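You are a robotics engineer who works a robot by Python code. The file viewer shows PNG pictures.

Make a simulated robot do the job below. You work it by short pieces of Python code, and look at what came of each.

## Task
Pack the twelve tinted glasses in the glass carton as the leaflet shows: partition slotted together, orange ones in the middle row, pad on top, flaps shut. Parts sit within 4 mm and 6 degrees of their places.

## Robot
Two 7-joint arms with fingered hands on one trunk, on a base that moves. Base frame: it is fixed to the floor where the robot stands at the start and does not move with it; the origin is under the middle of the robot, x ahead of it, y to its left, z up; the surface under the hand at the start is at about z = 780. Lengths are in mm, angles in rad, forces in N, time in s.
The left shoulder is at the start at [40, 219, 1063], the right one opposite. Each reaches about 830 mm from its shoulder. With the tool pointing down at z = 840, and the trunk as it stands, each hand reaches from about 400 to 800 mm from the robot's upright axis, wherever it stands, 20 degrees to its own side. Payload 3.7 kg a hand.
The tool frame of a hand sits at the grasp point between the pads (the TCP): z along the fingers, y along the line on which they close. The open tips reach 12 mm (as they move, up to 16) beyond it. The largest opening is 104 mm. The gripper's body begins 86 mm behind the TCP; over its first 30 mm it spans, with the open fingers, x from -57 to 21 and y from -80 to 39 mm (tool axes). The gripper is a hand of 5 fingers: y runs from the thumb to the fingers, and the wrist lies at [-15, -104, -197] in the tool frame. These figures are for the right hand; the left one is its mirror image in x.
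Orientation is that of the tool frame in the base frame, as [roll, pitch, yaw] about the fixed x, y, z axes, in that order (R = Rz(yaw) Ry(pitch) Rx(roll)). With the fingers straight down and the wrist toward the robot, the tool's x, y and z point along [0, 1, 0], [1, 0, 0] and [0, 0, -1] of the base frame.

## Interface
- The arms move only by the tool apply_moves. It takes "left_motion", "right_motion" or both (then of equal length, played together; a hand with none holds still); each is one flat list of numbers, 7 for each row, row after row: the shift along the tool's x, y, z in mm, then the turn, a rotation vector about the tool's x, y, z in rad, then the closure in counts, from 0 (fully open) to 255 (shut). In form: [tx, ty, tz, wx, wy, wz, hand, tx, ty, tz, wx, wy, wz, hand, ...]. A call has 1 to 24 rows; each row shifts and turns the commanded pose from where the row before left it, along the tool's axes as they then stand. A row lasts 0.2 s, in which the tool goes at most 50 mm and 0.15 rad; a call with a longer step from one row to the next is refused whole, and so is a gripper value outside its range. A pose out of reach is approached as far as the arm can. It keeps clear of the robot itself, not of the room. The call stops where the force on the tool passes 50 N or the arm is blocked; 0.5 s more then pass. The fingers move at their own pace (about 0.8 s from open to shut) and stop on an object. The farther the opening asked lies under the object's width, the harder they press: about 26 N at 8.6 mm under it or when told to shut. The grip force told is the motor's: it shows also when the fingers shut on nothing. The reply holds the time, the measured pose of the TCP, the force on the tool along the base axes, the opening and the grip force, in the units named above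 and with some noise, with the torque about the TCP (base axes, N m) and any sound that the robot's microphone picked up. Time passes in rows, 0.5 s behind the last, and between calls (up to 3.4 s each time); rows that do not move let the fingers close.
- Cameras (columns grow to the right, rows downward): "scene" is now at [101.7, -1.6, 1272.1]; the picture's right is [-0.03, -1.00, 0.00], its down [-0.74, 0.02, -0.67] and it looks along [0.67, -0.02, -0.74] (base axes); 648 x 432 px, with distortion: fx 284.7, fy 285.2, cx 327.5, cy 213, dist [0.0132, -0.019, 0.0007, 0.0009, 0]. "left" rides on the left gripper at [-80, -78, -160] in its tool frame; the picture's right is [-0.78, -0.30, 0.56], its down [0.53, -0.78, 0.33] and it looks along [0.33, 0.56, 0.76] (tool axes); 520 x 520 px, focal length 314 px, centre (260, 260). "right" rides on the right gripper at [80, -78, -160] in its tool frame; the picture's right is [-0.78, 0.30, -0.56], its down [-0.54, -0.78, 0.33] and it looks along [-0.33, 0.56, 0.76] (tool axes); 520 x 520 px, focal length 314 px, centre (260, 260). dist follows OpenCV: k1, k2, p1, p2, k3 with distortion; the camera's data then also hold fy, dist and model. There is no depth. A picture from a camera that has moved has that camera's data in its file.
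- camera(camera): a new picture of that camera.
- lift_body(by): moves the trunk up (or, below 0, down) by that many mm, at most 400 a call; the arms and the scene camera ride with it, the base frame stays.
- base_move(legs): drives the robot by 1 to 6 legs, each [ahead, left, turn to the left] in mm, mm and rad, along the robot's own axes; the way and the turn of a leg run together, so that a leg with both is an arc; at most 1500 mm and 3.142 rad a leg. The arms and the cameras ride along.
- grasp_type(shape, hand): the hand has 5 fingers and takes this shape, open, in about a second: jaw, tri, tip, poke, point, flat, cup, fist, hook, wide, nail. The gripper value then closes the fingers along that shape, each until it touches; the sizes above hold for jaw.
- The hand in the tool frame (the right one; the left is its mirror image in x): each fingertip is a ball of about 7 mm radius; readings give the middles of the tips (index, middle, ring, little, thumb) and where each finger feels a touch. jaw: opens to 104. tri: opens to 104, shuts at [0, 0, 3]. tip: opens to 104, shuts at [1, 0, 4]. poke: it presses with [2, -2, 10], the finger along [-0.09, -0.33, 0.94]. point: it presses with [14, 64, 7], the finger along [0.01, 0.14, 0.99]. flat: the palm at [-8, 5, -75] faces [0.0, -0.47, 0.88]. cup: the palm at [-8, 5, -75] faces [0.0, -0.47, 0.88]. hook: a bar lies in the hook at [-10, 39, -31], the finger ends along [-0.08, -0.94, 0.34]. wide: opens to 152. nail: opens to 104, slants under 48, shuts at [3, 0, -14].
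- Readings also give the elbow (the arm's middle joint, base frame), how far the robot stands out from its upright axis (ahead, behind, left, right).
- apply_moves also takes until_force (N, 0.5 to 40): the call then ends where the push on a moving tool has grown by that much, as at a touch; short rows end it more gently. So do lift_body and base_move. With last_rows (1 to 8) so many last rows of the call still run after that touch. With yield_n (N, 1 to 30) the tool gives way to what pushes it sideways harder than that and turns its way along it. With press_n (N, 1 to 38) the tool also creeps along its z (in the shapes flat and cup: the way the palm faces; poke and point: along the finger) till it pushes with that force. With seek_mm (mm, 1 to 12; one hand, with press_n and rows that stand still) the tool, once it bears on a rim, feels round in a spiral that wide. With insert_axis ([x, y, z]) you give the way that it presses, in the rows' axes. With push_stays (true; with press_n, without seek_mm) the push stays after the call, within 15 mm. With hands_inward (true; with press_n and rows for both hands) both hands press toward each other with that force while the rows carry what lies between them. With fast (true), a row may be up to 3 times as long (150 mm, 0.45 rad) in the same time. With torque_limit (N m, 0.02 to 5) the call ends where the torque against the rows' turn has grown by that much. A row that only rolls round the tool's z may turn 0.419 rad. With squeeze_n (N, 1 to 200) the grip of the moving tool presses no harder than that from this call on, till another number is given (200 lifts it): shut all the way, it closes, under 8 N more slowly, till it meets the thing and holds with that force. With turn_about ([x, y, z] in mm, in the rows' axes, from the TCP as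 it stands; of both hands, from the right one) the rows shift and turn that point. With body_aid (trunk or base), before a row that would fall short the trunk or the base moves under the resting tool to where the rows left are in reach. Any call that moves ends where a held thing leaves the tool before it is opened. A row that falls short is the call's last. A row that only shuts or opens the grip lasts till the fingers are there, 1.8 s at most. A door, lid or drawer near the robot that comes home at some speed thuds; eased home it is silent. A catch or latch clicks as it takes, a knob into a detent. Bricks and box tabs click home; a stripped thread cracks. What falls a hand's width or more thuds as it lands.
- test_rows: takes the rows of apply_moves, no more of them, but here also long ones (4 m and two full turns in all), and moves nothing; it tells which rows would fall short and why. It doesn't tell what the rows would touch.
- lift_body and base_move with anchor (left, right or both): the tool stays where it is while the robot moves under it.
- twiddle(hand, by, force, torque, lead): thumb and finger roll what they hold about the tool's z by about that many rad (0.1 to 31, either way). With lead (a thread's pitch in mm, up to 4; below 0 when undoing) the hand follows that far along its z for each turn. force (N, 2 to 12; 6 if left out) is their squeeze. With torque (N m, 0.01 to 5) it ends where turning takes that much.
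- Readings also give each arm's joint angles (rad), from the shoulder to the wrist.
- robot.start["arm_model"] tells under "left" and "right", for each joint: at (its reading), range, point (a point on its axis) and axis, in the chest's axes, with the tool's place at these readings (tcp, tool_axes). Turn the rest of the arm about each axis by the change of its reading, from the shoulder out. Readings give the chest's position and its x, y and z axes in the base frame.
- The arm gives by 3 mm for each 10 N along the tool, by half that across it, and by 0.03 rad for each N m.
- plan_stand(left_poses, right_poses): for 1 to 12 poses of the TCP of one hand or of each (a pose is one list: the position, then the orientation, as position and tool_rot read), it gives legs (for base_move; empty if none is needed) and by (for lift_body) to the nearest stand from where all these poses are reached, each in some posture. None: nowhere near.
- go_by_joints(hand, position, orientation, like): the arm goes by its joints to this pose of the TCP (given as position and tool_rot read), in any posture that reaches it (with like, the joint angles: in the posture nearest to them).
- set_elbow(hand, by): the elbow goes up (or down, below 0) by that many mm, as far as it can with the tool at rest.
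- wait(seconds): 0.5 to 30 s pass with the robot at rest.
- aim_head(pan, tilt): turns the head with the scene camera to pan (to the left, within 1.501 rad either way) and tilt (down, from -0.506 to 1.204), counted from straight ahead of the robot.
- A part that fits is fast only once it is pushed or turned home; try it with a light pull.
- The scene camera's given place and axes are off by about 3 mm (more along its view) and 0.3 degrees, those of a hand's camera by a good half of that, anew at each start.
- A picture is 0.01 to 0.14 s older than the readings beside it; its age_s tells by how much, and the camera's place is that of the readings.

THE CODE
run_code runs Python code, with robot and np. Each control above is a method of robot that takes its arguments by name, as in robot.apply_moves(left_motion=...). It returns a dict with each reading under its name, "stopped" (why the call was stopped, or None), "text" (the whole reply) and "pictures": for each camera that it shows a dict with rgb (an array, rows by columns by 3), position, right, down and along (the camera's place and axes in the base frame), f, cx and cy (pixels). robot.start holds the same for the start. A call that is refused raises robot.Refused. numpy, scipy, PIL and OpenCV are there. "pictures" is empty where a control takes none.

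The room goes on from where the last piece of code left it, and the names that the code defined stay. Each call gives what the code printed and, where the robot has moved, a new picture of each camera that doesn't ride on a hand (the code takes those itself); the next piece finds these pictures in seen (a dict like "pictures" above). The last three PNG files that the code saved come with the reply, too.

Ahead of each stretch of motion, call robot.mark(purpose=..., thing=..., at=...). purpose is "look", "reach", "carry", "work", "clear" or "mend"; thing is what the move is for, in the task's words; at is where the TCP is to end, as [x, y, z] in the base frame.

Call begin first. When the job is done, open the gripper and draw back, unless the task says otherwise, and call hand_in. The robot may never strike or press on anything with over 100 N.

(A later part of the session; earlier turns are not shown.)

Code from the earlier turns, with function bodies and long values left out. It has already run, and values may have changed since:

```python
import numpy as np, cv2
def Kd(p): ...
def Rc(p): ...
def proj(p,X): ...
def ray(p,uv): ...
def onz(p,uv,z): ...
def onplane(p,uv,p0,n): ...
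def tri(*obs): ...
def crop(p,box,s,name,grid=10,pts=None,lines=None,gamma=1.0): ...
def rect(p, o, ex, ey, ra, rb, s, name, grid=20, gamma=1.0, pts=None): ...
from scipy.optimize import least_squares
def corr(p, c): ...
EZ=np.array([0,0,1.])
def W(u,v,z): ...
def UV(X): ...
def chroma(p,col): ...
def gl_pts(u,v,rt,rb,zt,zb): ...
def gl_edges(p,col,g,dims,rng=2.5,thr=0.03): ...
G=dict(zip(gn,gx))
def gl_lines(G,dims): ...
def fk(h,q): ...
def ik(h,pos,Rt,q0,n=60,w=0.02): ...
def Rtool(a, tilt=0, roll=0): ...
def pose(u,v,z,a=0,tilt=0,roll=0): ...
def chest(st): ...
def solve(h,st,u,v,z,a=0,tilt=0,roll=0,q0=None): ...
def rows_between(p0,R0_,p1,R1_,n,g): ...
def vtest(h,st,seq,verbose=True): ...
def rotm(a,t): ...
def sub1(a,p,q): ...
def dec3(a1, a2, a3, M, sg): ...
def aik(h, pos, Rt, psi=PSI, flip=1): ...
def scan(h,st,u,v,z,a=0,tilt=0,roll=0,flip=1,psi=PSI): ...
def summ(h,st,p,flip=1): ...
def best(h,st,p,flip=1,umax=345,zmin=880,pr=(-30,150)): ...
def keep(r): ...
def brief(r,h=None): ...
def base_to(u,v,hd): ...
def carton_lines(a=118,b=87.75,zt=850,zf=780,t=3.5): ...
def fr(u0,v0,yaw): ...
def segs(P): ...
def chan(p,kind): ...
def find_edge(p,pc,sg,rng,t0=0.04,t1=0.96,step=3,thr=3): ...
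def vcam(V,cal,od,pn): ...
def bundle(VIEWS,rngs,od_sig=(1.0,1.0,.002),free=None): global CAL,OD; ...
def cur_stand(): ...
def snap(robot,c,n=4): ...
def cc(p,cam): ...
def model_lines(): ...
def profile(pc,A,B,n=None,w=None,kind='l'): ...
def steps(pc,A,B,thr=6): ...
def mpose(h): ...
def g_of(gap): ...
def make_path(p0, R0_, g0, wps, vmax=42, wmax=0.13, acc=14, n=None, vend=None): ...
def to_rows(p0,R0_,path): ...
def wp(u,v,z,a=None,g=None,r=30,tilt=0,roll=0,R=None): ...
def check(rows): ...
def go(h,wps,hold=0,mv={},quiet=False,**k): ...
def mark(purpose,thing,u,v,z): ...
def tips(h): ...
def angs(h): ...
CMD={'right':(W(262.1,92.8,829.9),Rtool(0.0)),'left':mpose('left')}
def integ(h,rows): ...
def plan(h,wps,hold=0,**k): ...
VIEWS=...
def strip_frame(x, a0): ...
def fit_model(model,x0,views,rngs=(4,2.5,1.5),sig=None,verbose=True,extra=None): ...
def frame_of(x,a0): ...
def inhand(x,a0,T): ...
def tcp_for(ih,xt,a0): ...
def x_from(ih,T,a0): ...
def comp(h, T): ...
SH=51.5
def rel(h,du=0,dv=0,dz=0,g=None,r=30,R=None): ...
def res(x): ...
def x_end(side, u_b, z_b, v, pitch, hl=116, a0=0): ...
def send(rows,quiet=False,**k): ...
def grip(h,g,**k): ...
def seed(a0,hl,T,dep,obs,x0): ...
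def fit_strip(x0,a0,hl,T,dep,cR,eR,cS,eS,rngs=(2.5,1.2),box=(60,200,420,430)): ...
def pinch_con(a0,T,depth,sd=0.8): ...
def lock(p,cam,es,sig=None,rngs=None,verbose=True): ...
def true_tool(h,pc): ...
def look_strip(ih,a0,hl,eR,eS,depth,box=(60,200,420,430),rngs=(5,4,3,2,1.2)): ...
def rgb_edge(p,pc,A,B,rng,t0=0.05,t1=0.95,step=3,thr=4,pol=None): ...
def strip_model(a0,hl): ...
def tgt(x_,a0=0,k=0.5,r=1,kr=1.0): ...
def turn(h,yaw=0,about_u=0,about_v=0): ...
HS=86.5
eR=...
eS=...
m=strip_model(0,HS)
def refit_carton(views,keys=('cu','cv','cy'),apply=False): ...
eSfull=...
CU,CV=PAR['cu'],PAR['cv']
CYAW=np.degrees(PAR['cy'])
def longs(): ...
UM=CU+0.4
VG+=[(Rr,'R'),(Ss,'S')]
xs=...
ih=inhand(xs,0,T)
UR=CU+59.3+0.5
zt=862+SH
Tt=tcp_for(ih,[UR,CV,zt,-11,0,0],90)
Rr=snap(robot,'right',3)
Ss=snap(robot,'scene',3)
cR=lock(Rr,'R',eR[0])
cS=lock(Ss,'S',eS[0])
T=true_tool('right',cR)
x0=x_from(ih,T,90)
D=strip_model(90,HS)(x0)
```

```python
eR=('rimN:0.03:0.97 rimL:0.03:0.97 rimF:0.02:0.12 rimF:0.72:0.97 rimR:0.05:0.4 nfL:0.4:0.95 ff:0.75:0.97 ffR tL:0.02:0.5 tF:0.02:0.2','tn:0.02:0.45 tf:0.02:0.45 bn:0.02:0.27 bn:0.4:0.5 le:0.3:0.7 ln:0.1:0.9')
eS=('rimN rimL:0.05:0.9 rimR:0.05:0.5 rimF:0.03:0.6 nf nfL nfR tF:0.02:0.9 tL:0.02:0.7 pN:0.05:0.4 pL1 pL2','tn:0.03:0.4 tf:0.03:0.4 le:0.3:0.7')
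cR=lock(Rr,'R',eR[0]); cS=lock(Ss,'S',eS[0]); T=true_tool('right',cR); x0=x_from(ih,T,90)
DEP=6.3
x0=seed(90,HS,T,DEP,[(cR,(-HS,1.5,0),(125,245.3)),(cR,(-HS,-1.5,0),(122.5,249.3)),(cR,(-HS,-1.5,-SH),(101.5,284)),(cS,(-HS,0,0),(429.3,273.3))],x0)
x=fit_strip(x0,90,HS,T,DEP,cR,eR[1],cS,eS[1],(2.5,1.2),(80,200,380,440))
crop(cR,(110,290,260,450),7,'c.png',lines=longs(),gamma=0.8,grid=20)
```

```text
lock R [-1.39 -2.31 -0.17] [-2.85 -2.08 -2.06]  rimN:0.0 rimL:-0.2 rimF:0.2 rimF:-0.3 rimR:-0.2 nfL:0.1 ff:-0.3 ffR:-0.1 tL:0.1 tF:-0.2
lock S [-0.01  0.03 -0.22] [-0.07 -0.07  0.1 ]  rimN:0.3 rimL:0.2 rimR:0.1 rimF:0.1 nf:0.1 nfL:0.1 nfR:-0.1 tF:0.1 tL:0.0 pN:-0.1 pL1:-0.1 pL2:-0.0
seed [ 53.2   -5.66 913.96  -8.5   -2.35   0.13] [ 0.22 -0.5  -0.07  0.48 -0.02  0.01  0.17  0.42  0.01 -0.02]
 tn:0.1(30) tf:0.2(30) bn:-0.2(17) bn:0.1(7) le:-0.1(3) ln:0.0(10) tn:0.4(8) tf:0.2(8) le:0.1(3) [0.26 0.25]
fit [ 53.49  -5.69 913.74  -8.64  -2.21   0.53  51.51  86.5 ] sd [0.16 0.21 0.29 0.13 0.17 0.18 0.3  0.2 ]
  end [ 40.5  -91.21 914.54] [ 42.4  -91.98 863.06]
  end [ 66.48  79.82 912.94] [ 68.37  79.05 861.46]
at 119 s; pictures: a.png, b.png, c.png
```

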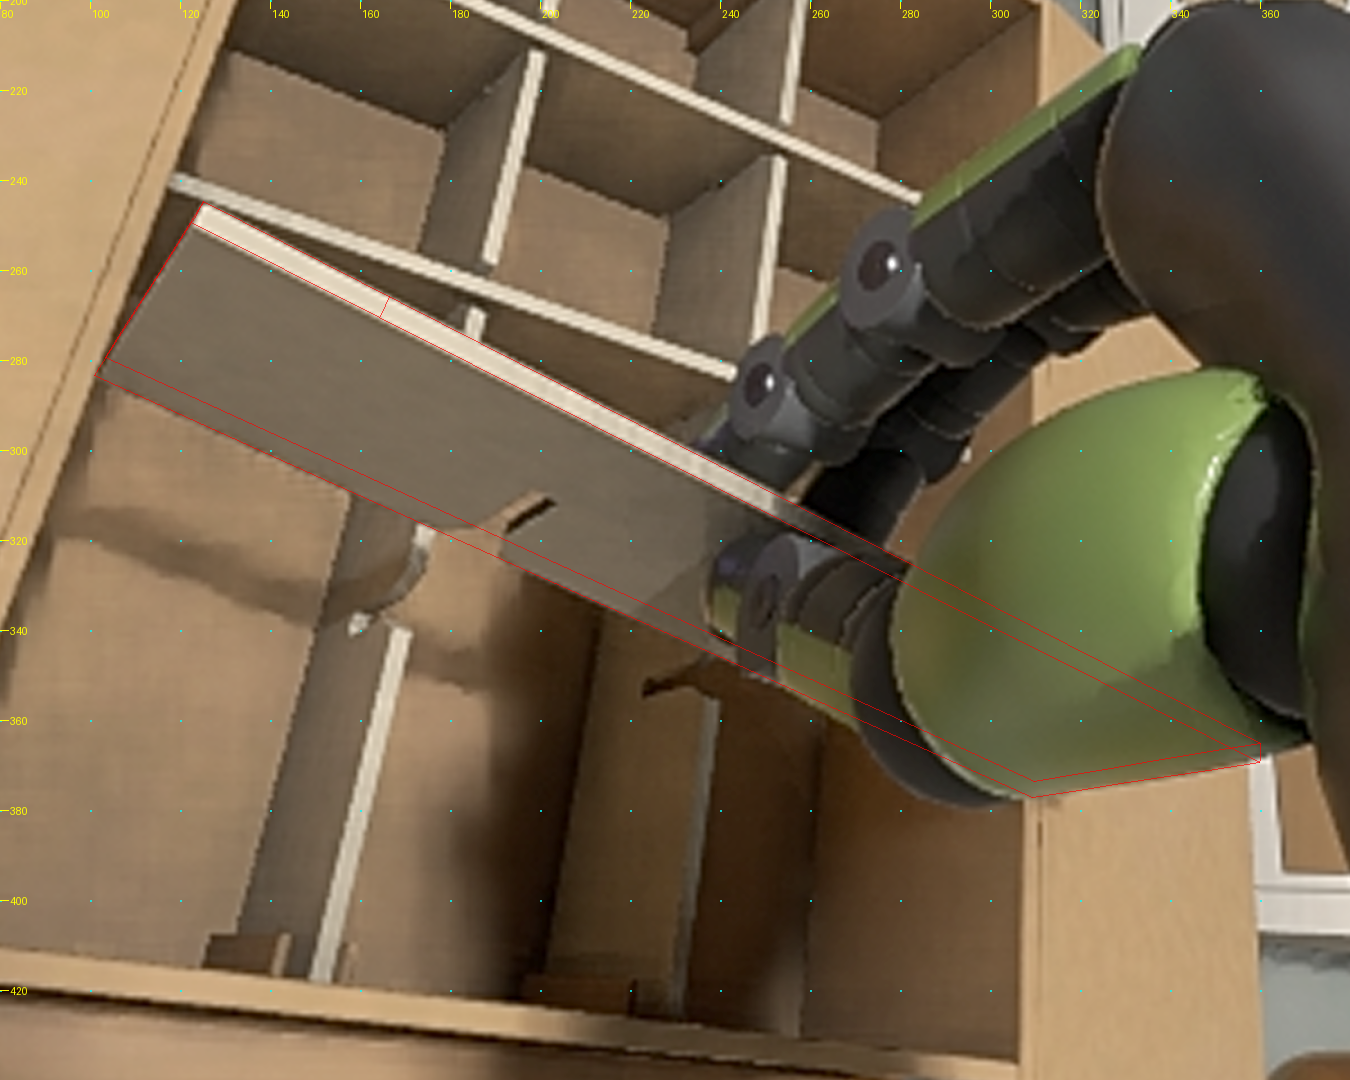

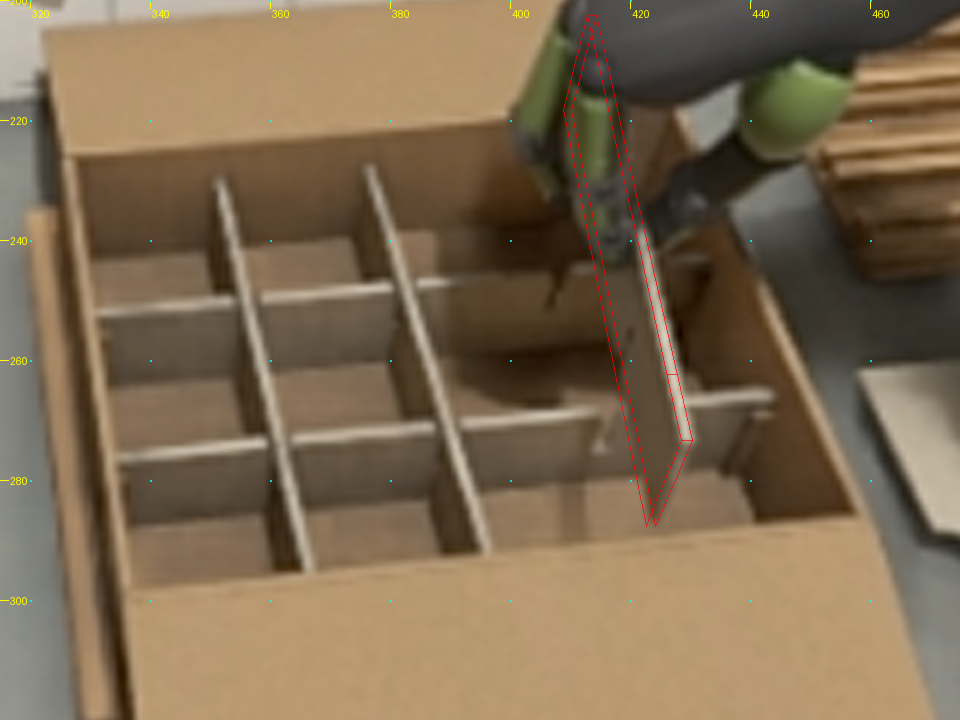

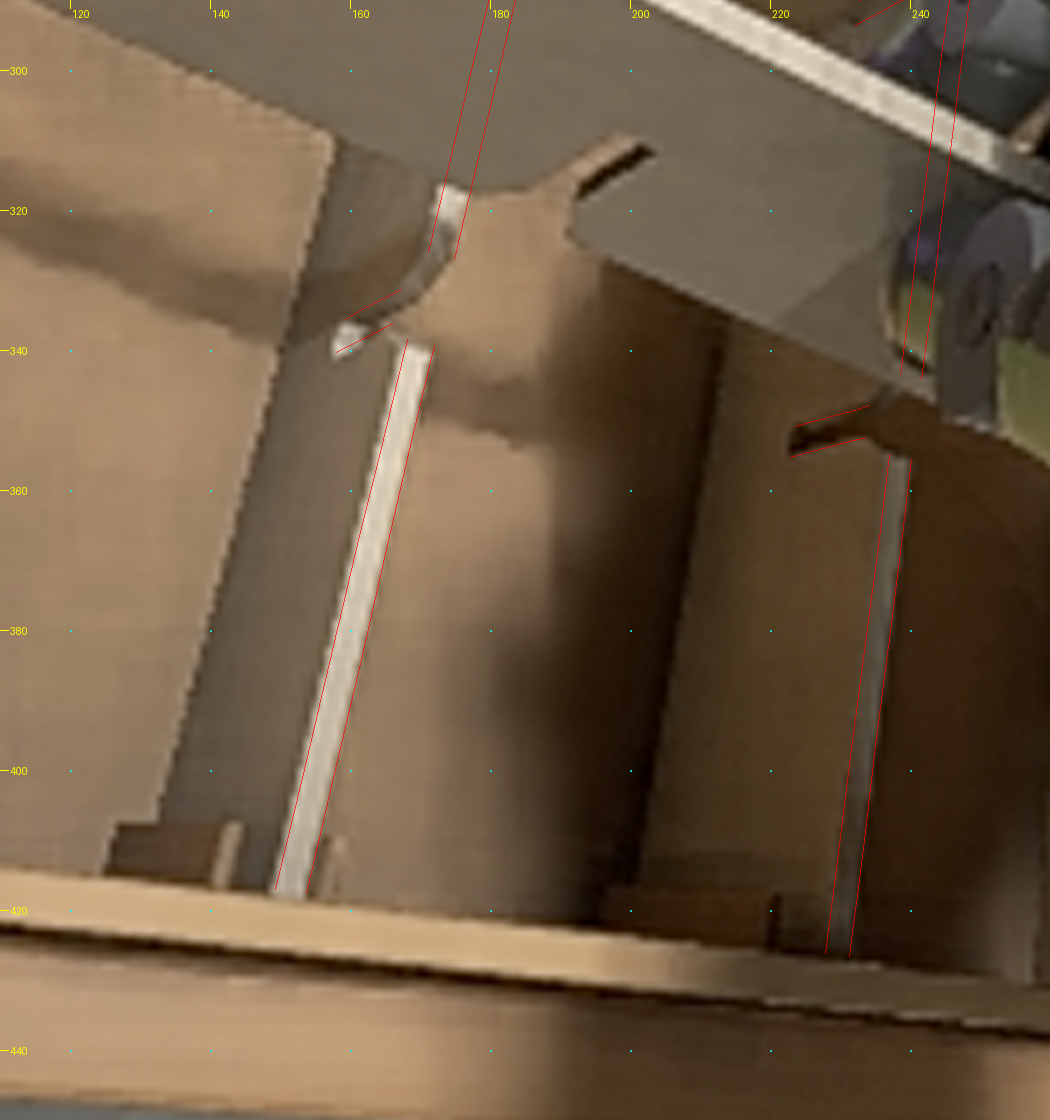

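```python
ih=inhand(x,90,T); print(ih[0])
UR=CU+59.3+0.3; zt=839+SH
mark('carry','short partition strip',UR,CV,zt-7)
w0=tgt([UR,CV+0.4,zt+19,-11,0,0],90,k=0.8,r=3); w1=tgt([UR,CV+0.4,zt,-10,0,0],90,k=0.8,r=1.5); w2=tgt([UR,CV+0.6,zt,0,0,0],90,k=0.8)
print(UV(CMD['right'][0]),UV(w1['p']),UV(w2['p']))
r=go('right',[w0,w1,w2],mv=dict(until_force=3),vmax=10,acc=5,wmax=0.05)
x,T,cR,cS=look_strip(ih,90,HS,eR,eS,DEP,box=(80,200,380,440))
```

```text
[-2.5  -0.92 -6.7 ]
[ 54.84  -6.72 907.23] [ 55.78  -5.06 883.99] [ 56.17  -5.16 883.99]
stopped:  | t 121.6
  right uv [ 54.27  -3.57 884.3 ] err [-1.9   1.59  0.31] mrad [-5.21  4.26 -1.28] F [-0.34  0.29  0.1 ] gap 0.0 ff 7.8 elb [ 285. -261. 1002.]
  >> right_touch: [[8.1, 0.5, 3.3], [-9.0, 1.0, 3.1], -, -, [0.6, -2.6, 3.2]]
lock R [-1.27 -2.56 -0.05] [-4.06 -0.29 -2.78]  rimN:0.0 rimL:-0.1 rimF:-0.2 rimR:-0.1 nfL:-0.0 ff:-0.3 ffR:-0.0 tL:0.1 tF:0.0
lock S [ 0.01  0.01 -0.23] [-0.16 -0.11 -0.04]  rimN:0.3 rimL:0.3 rimR:0.1 rimF:0.1 nf:0.1 nfL:0.1 nfR:-0.1 tF:0.1 tL:-0.0 pN:-0.1 pL1:-0.1 pL2:-0.0
true tcp [ 53.21  -5.45 884.4 ] cmd [ 56.17  -5.16 883.99] pred [ 54.72  -3.1  891.05  -0.31   0.04   0.  ]
 tn:0.1(30) tf:0.1(30) bn:-0.2(13) bn:0.2(7) le:0.1(3) ln:-0.1(10) tn:0.4(9) tf:0.3(9) le:-0.0(3) [1.66 0.09]
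fit [ 55.64  -4.71 890.88  -0.92   0.18  -0.17  51.51  86.5 ] sd [0.18 0.21 0.29 0.13 0.17 0.18 0.3  0.2 ]
  end [ 54.25 -91.2  890.63] [ 54.08 -91.05 839.12]
  end [ 57.03  81.78 891.13] [ 56.86  81.93 839.62]
at 122 s; pictures: scene, a.png, b.png
```

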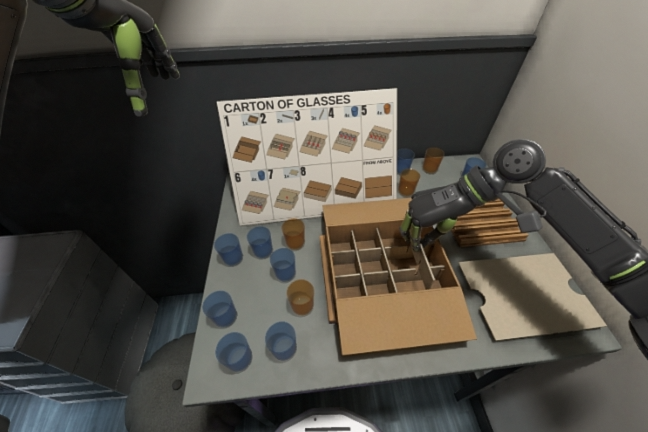

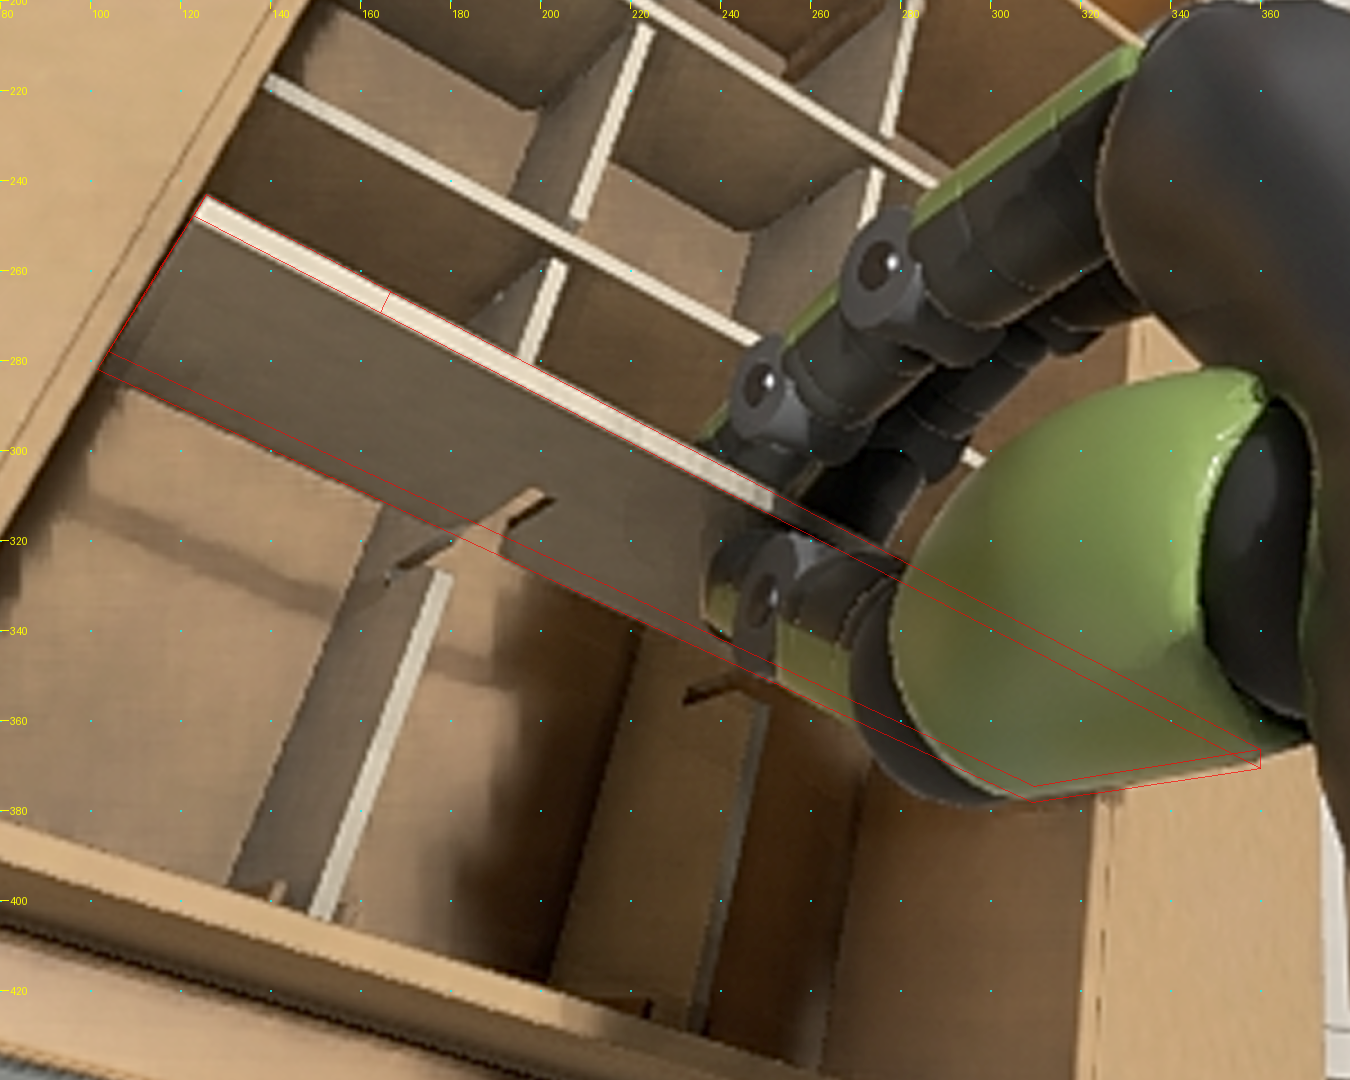

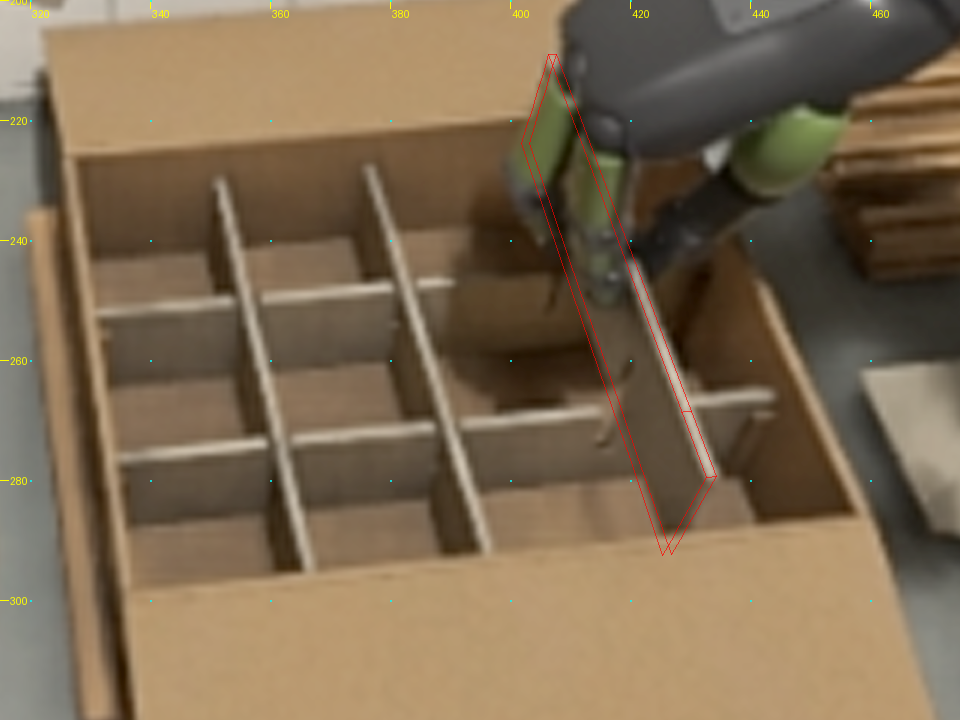

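```python
ih=inhand(x,90,T)
mark('carry','short partition strip',UR,CV,862)
w1=tgt([UR,CV-0.1,888,CYAW,0,0],90,k=1,r=0.7)
w2=dict(w1); w2['p']=w1['p']-19*EZ
print(UV(CMD['right'][0]),UV(w1['p']))
r=go('right',[w1,w2],mv=dict(until_force=3),vmax=5,acc=2.5,wmax=0.03)
x,T,cR,cS=look_strip(ih,90,HS,eR,eS,DEP,box=(80,200,380,440))
crop(cR,(130,270,260,400),9,'c.png',lines=longs(),gamma=0.8,grid=20)
```

```text
[ 56.17  -5.16 883.99] [ 55.88  -4.95 881.11]
stopped:  | t 123.1
  right uv [ 54.26  -2.33 861.5 ] err [-1.63  2.62 -0.61] mrad [-6.83  0.63  3.67] F [0.02 0.1  0.3 ] gap 0.0 ff 8.4 elb [ 284. -261.  995.]
  >> right_touch: [[8.9, -0.7, 3.4], [-8.7, 0.7, 2.7], -, -, [2.1, -3.4, 3.0]]
lock R [-1.08 -2.95 -0.01] [-3.92 -0.36 -0.89]  rimN:-0.1 rimL:0.0 rimF:-0.2 rimR:-0.1 nfL:-0.0 ff:-0.3 ffR:-0.0 tL:0.1 tF:-0.1
lock S [-0.17  0.15 -0.26] [-0.25 -0.06 -0.  ]  rimN:0.4 rimL:0.2 rimR:0.1 rimF:0.1 nf:-0.0 nfL:-0.0 nfR:-0.1 tF:0.2 tL:-0.0 pN:-0.0 pL1:-0.0 pL2:-0.0
true tcp [ 52.86  -4.34 861.81] cmd [ 55.88  -4.95 862.11] pred [ 55.23  -3.51 868.3    0.33  -0.16   0.16]
 tn:0.1(30) tf:0.1(30) bn:-0.2(14) bn:0.2(6) le:0.0(3) ln:0.0(10) tn:0.2(9) tf:0.5(9) le:-0.1(3) [0.2  0.08]
fit [ 54.54  -3.21 868.43   0.15   0.09   0.12  51.5   86.5 ] sd [0.17 0.21 0.28 0.13 0.17 0.16 0.3  0.2 ]
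  end [ 54.76 -89.71 868.6 ] [ 54.67 -89.81 817.1 ]
  end [ 54.32  83.29 868.25] [ 54.23  83.19 816.75]
at 123 s; pictures: scene, a.png, b.png, c.png
```

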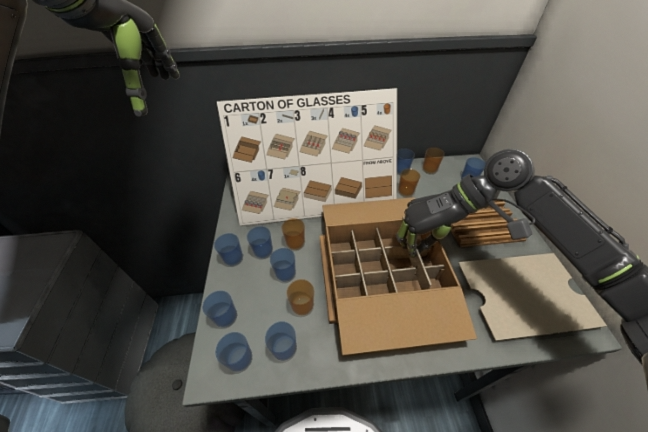

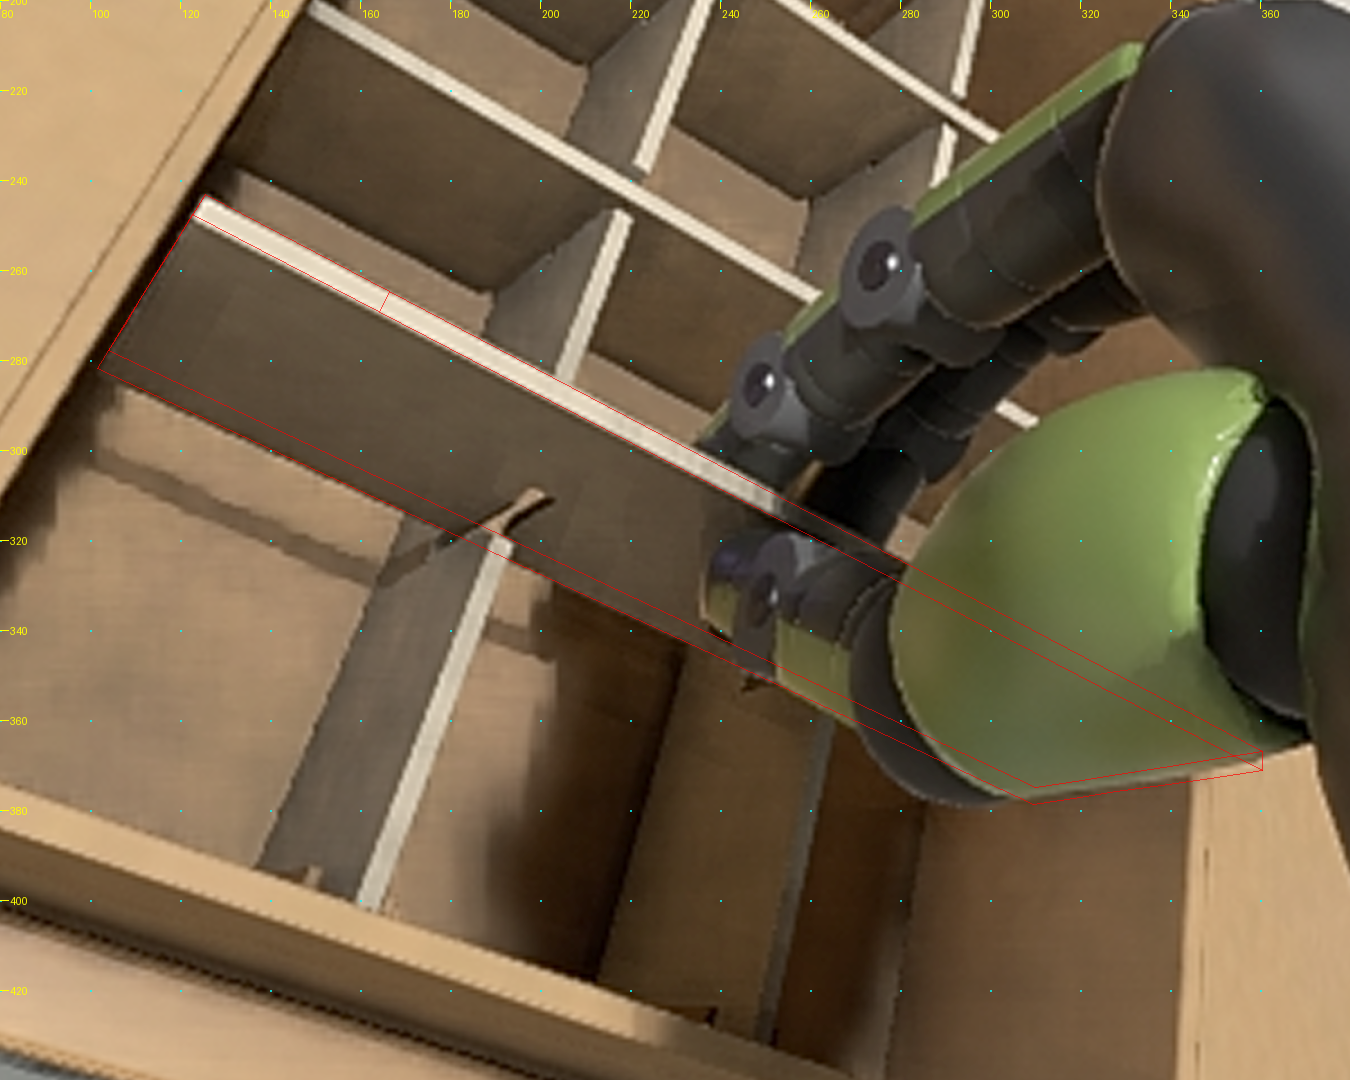

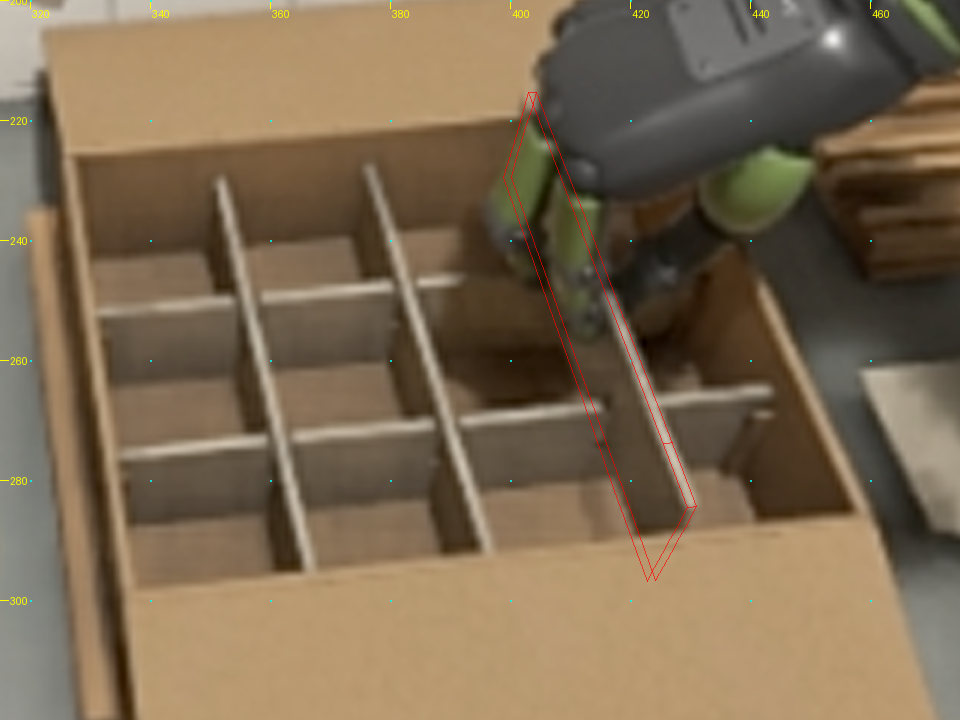

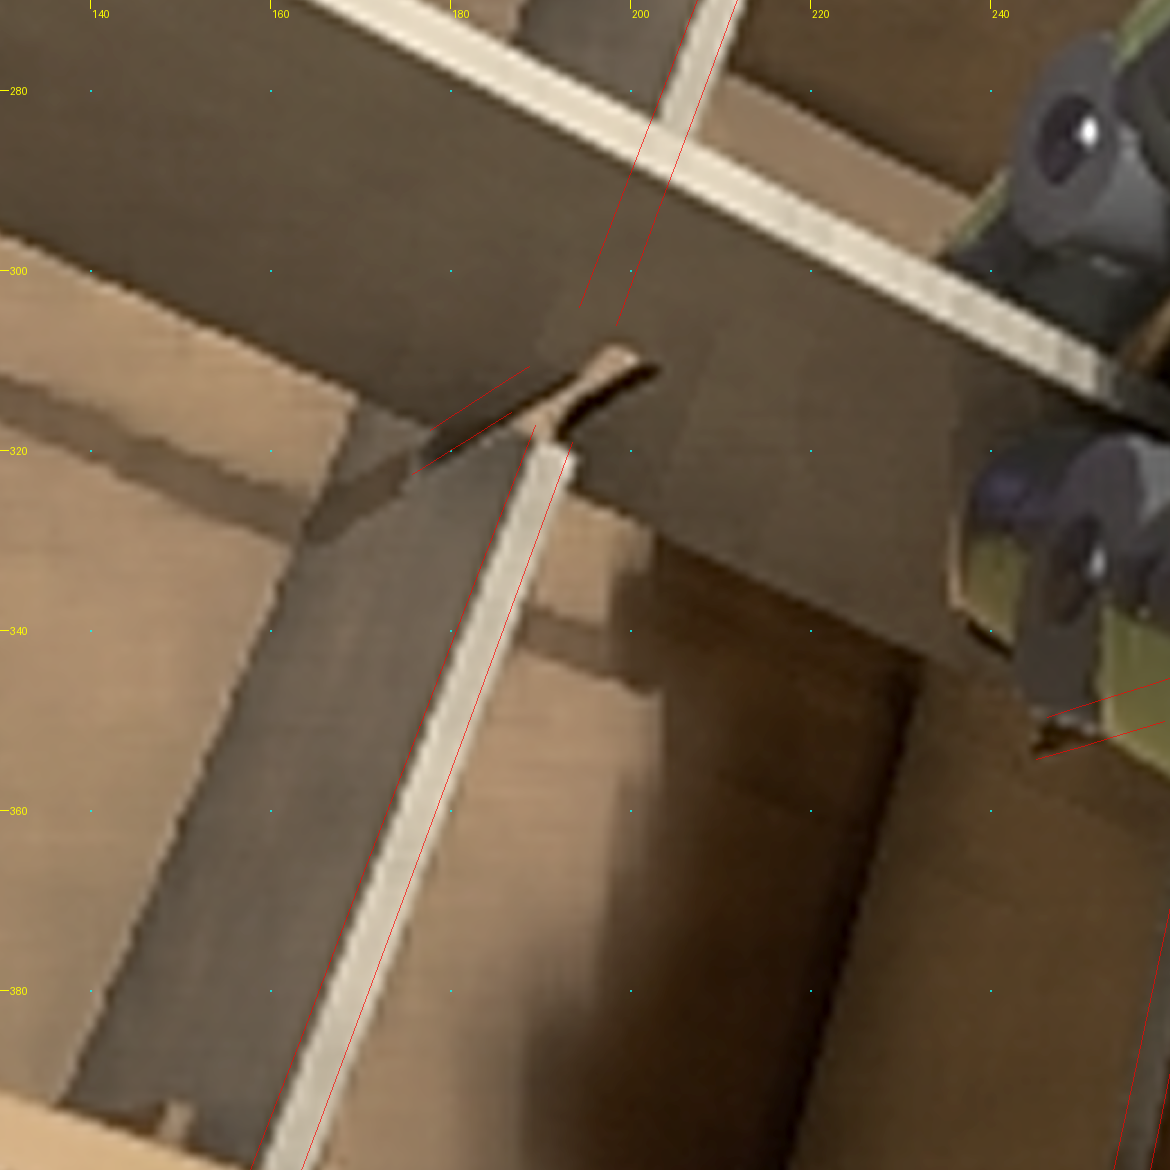

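```python
ih=inhand(x,90,T)
mark('carry','short partition strip',UR,CV,828)
r=go('right',[rel('right',dv=-0.7,dz=-4,r=2),rel('right',dv=-0.7,dz=-33.6)],mv=dict(until_force=3),vmax=5,acc=3,vend=2.5)
Rr=snap(robot,'right',3); Ss=snap(robot,'scene',3)
cR=lock(Rr,'R',eR[0]); cS=lock(Ss,'S',eS[0]); T=true_tool('right',cR); x0=x_from(ih,T,90); print(x0)
x=fit_strip(x0,90,HS,T,DEP,cR,'tn:0.08:0.45 tf:0.08:0.45 bn:0.08:0.27',cS,'tn:0.15:0.4 tf:0.15:0.4',(5,4,3,2,1.2),(80,200,380,440))
```

```text
stopped:  | t 125.2
  right uv [ 56.02  -4.81 829.4 ] err [0.14 0.84 0.89] mrad [-4.83  0.51  2.67] F [0.07 0.29 0.5 ] gap 0.0 ff 8.4 elb [ 279. -270.  982.]
  >> right_touch: [[9.6, 0.5, 3.8], [-8.5, 1.2, 3.4], -, -, [0.2, -2.0, 3.2]]
lock R [-1.2  -2.68  1.09] [-3.37 -0.35 -1.57]  rimN:0.0 rimL:0.0 rimF:0.4 rimF:-0.2 rimR:0.0 nfL:0.0 ff:-0.1 ffR:0.2 tL:0.2
lock S [-0.05  0.02 -0.2 ] [-0.15 -0.11 -0.03]  rimN:0.3 rimL:0.3 rimR:0.1 rimF:0.1 nf:0.1 nfL:0.1 nfR:-0.1 tF:0.1 tL:-0.0 pN:-0.1 pL1:-0.0 pL2:-0.0
[ 55.82  -5.28 835.4    0.13   0.1   -0.01]
 tn:0.1(30) tf:0.1(30) bn:-0.0(14) tn:0.3(6) tf:0.4(6) [-0.26 -0.56]
fit [ 54.    -5.37 835.56   1.96  -1.12   1.12  51.51  86.5 ] sd [0.34 5.   0.55 0.43 0.2  0.81 0.3  0.2 ]
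  end [ 56.96 -91.81 837.24] [ 57.99 -92.77 785.75]
  end [ 51.04  81.06 833.88] [ 52.08  80.09 782.39]
at 125 s; pictures: scene, a.png, b.png
```

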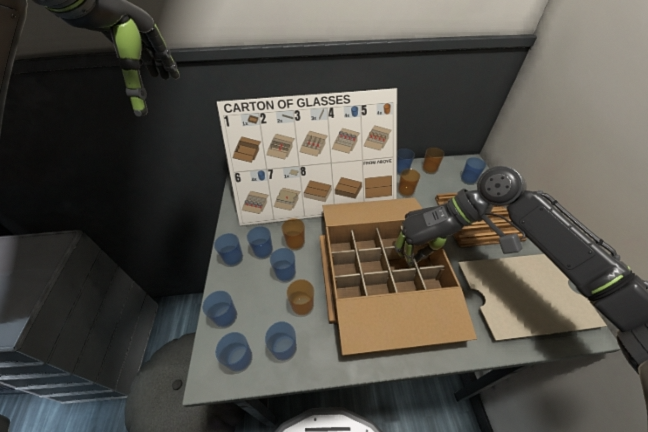

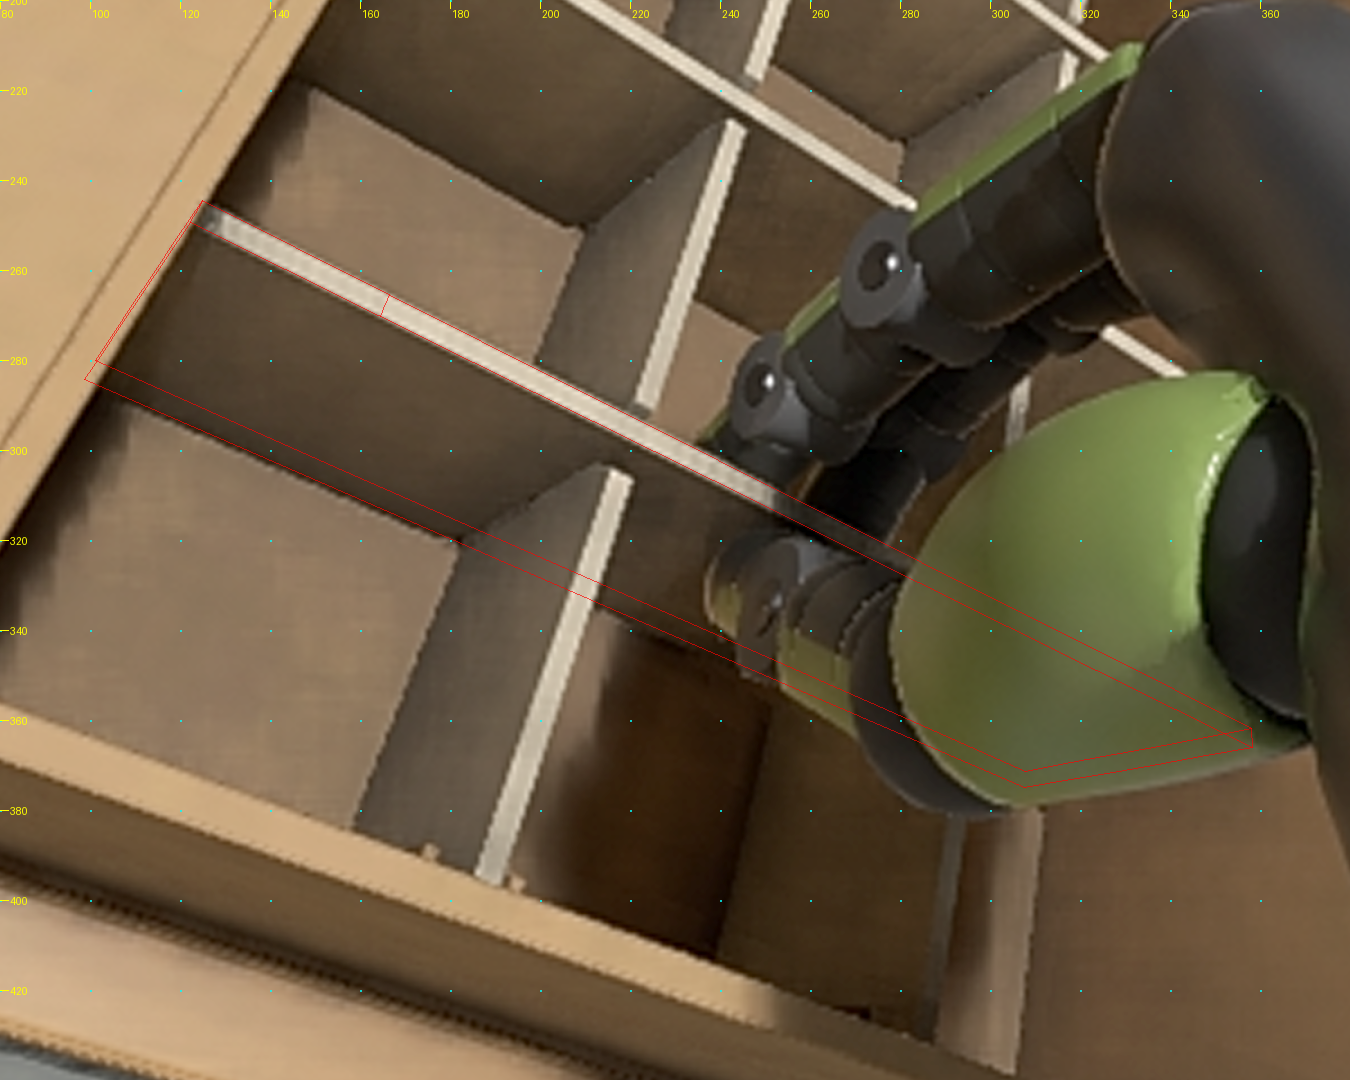

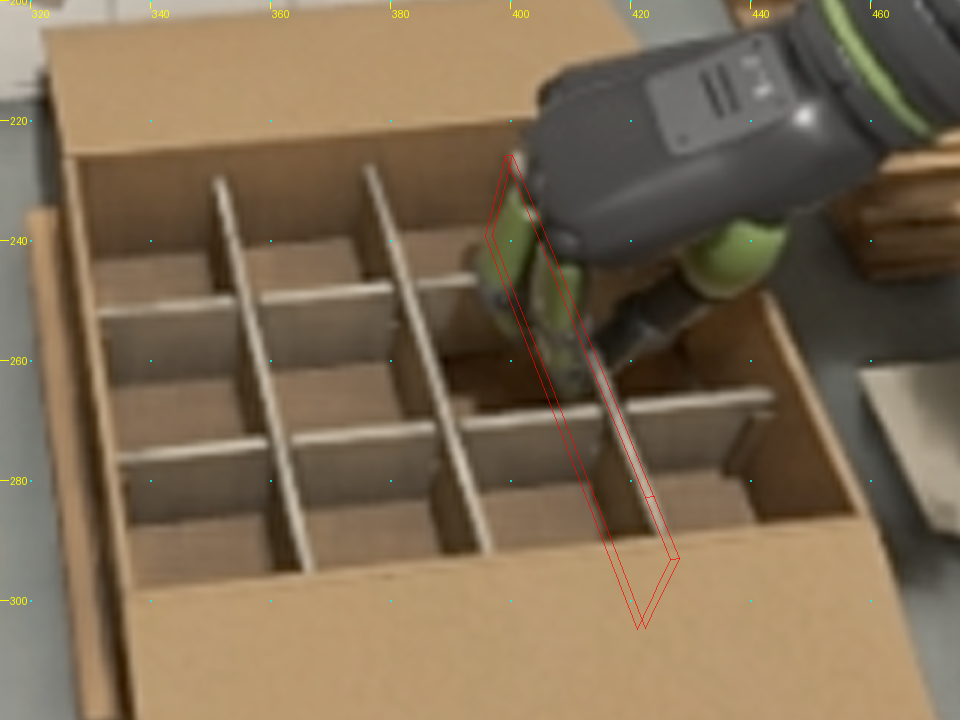

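```python
print([ (list(v.keys())) for v in VIEWS[:1]])
S_clear=VG[3][0]; cS0=lock(S_clear,'S',eSfull)
S_b=VG[1][0]; cSb=lock(S_b,'S',eSfull)
R_a=cc(VG[0][0],'R'); R_b=cc(VG[2][0],'R')
def fit_glasses(names,views,dims0,free_dims=True,rngs=(5,3,1.5),G0=None,verbose=True):
    G0=G0 or G; x=np.r_[np.concatenate([G0[n][:2] for n in names]),dims0]
    for rng in rngs:
        M=[]
        for pc,ns in views:
            for n in ns:
                if n not in names: continue
                i=names.index(n); e=gl_edges(pc,n[0],x[2*i:2*i+2],x[-4:],rng*(0.5 if pc['rgb'].shape[1]==648 else 1))
                if len(e)>5: M.append((pc,i,np.array([a[0] for a in e]),np.array([a[1] for a in e]),np.array([a[2] for a in e])))
        def res(x,rep=False):
            r=[]; o=''
            for pc,i,idx,xy,N in M:
                d=((proj(pc,gl_pts(*x[2*i:2*i+2],*x[-4:])[idx])-xy)*N).sum(1); f=max(0.4,rng/4)
                r+=list(f*np.sign(d)*np.sqrt(np.log1p((d/f)**2))); o+=f' {names[i]}:{np.median(d):.1f}/{np.median(abs(d)):.1f}({len(d)})'
            if rep: print(o)
            return np.r_[r,(x[-4:]-dims0)/np.array([5,5,5,0.05] if free_dims else [1e-3]*4)]
        x=least_squares(res,x).x
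    if verbose: res(x,True)
    return {n:x[2*i:2*i+2] for i,n in enumerate(names)},x[-4:]
G1=dict(G)
for n in('B7','O3','O4','B8'): G1[n]=G[n]-np.array([4,4])
g,dims=fit_glasses(['B7','O3','O4','B8'],[(R_a,['B7','O3','O4']),(R_b,['B7','O3','O4']),(cS0,['O3','O4']),(cSb,['O3','O4','B8'])],np.array([26.5,22.5,842,779]),G0=G1,rngs=(8,5,3,1.5))
print(g,dims); G1.update(g)
L_=gl_lines(g,dims)
crop(R_a,(40,0,360,260),4,'a.png',lines=L_,grid=20); crop(R_b,(0,20,360,330),3.5,'b.png',lines=L_,grid=20); crop(cSb,(385,135,495,205),11,'c.png',lines=L_,grid=20)
```

```text
[['p', 'cam', 'stand', 'e', 'pn', 'm']]
lock S [ 0.05  0.04 -0.34] [ 0.08 -0.13  0.24]  rimN:0.3 rimF:0.0 rimL:0.3 rimR:0.1 nf:0.1 nfL:0.1 nfR:-0.1 ff:-0.3 ffR:-0.0 ffL:0.1 tF:0.0 tL:-0.0 pN:0.0 pL1:-0.1 pL2:0.0 pF:0.1 tB:0.1
lock S [ 0.07  0.11 -0.35] [ 0.2  -0.06  0.23]  rimN:0.3 rimF:0.0 rimL:0.3 rimR:0.1 nf:0.1 nfL:0.1 nfR:-0.1 ff:-0.3 ffR:0.0 ffL:0.1 tF:-0.0 tL:-0.0 pN:-0.1 pL1:-0.1 pL2:-0.0 pF:0.1 tB:-0.0
 B7:0.1/0.4(29) O3:-0.3/0.4(41) O4:-0.2/0.3(49) B7:0.7/0.7(36) O3:-0.1/0.4(25) O4:0.4/0.5(29) O3:0.1/0.2(22) O4:0.3/0.3(28) O3:0.1/0.1(23) O4:0.2/0.2(30) B8:0.0/0.1(30)
{'B7': array([135.86, 346.81]), 'O3': array([123.07, 248.74]), 'O4': array([226.8 , 340.26]), 'B8': array([326.57, 276.54])} [ 26.43  19.67 842.59 779.  ]
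at 125 s; pictures: a.png, b.png, c.png
```

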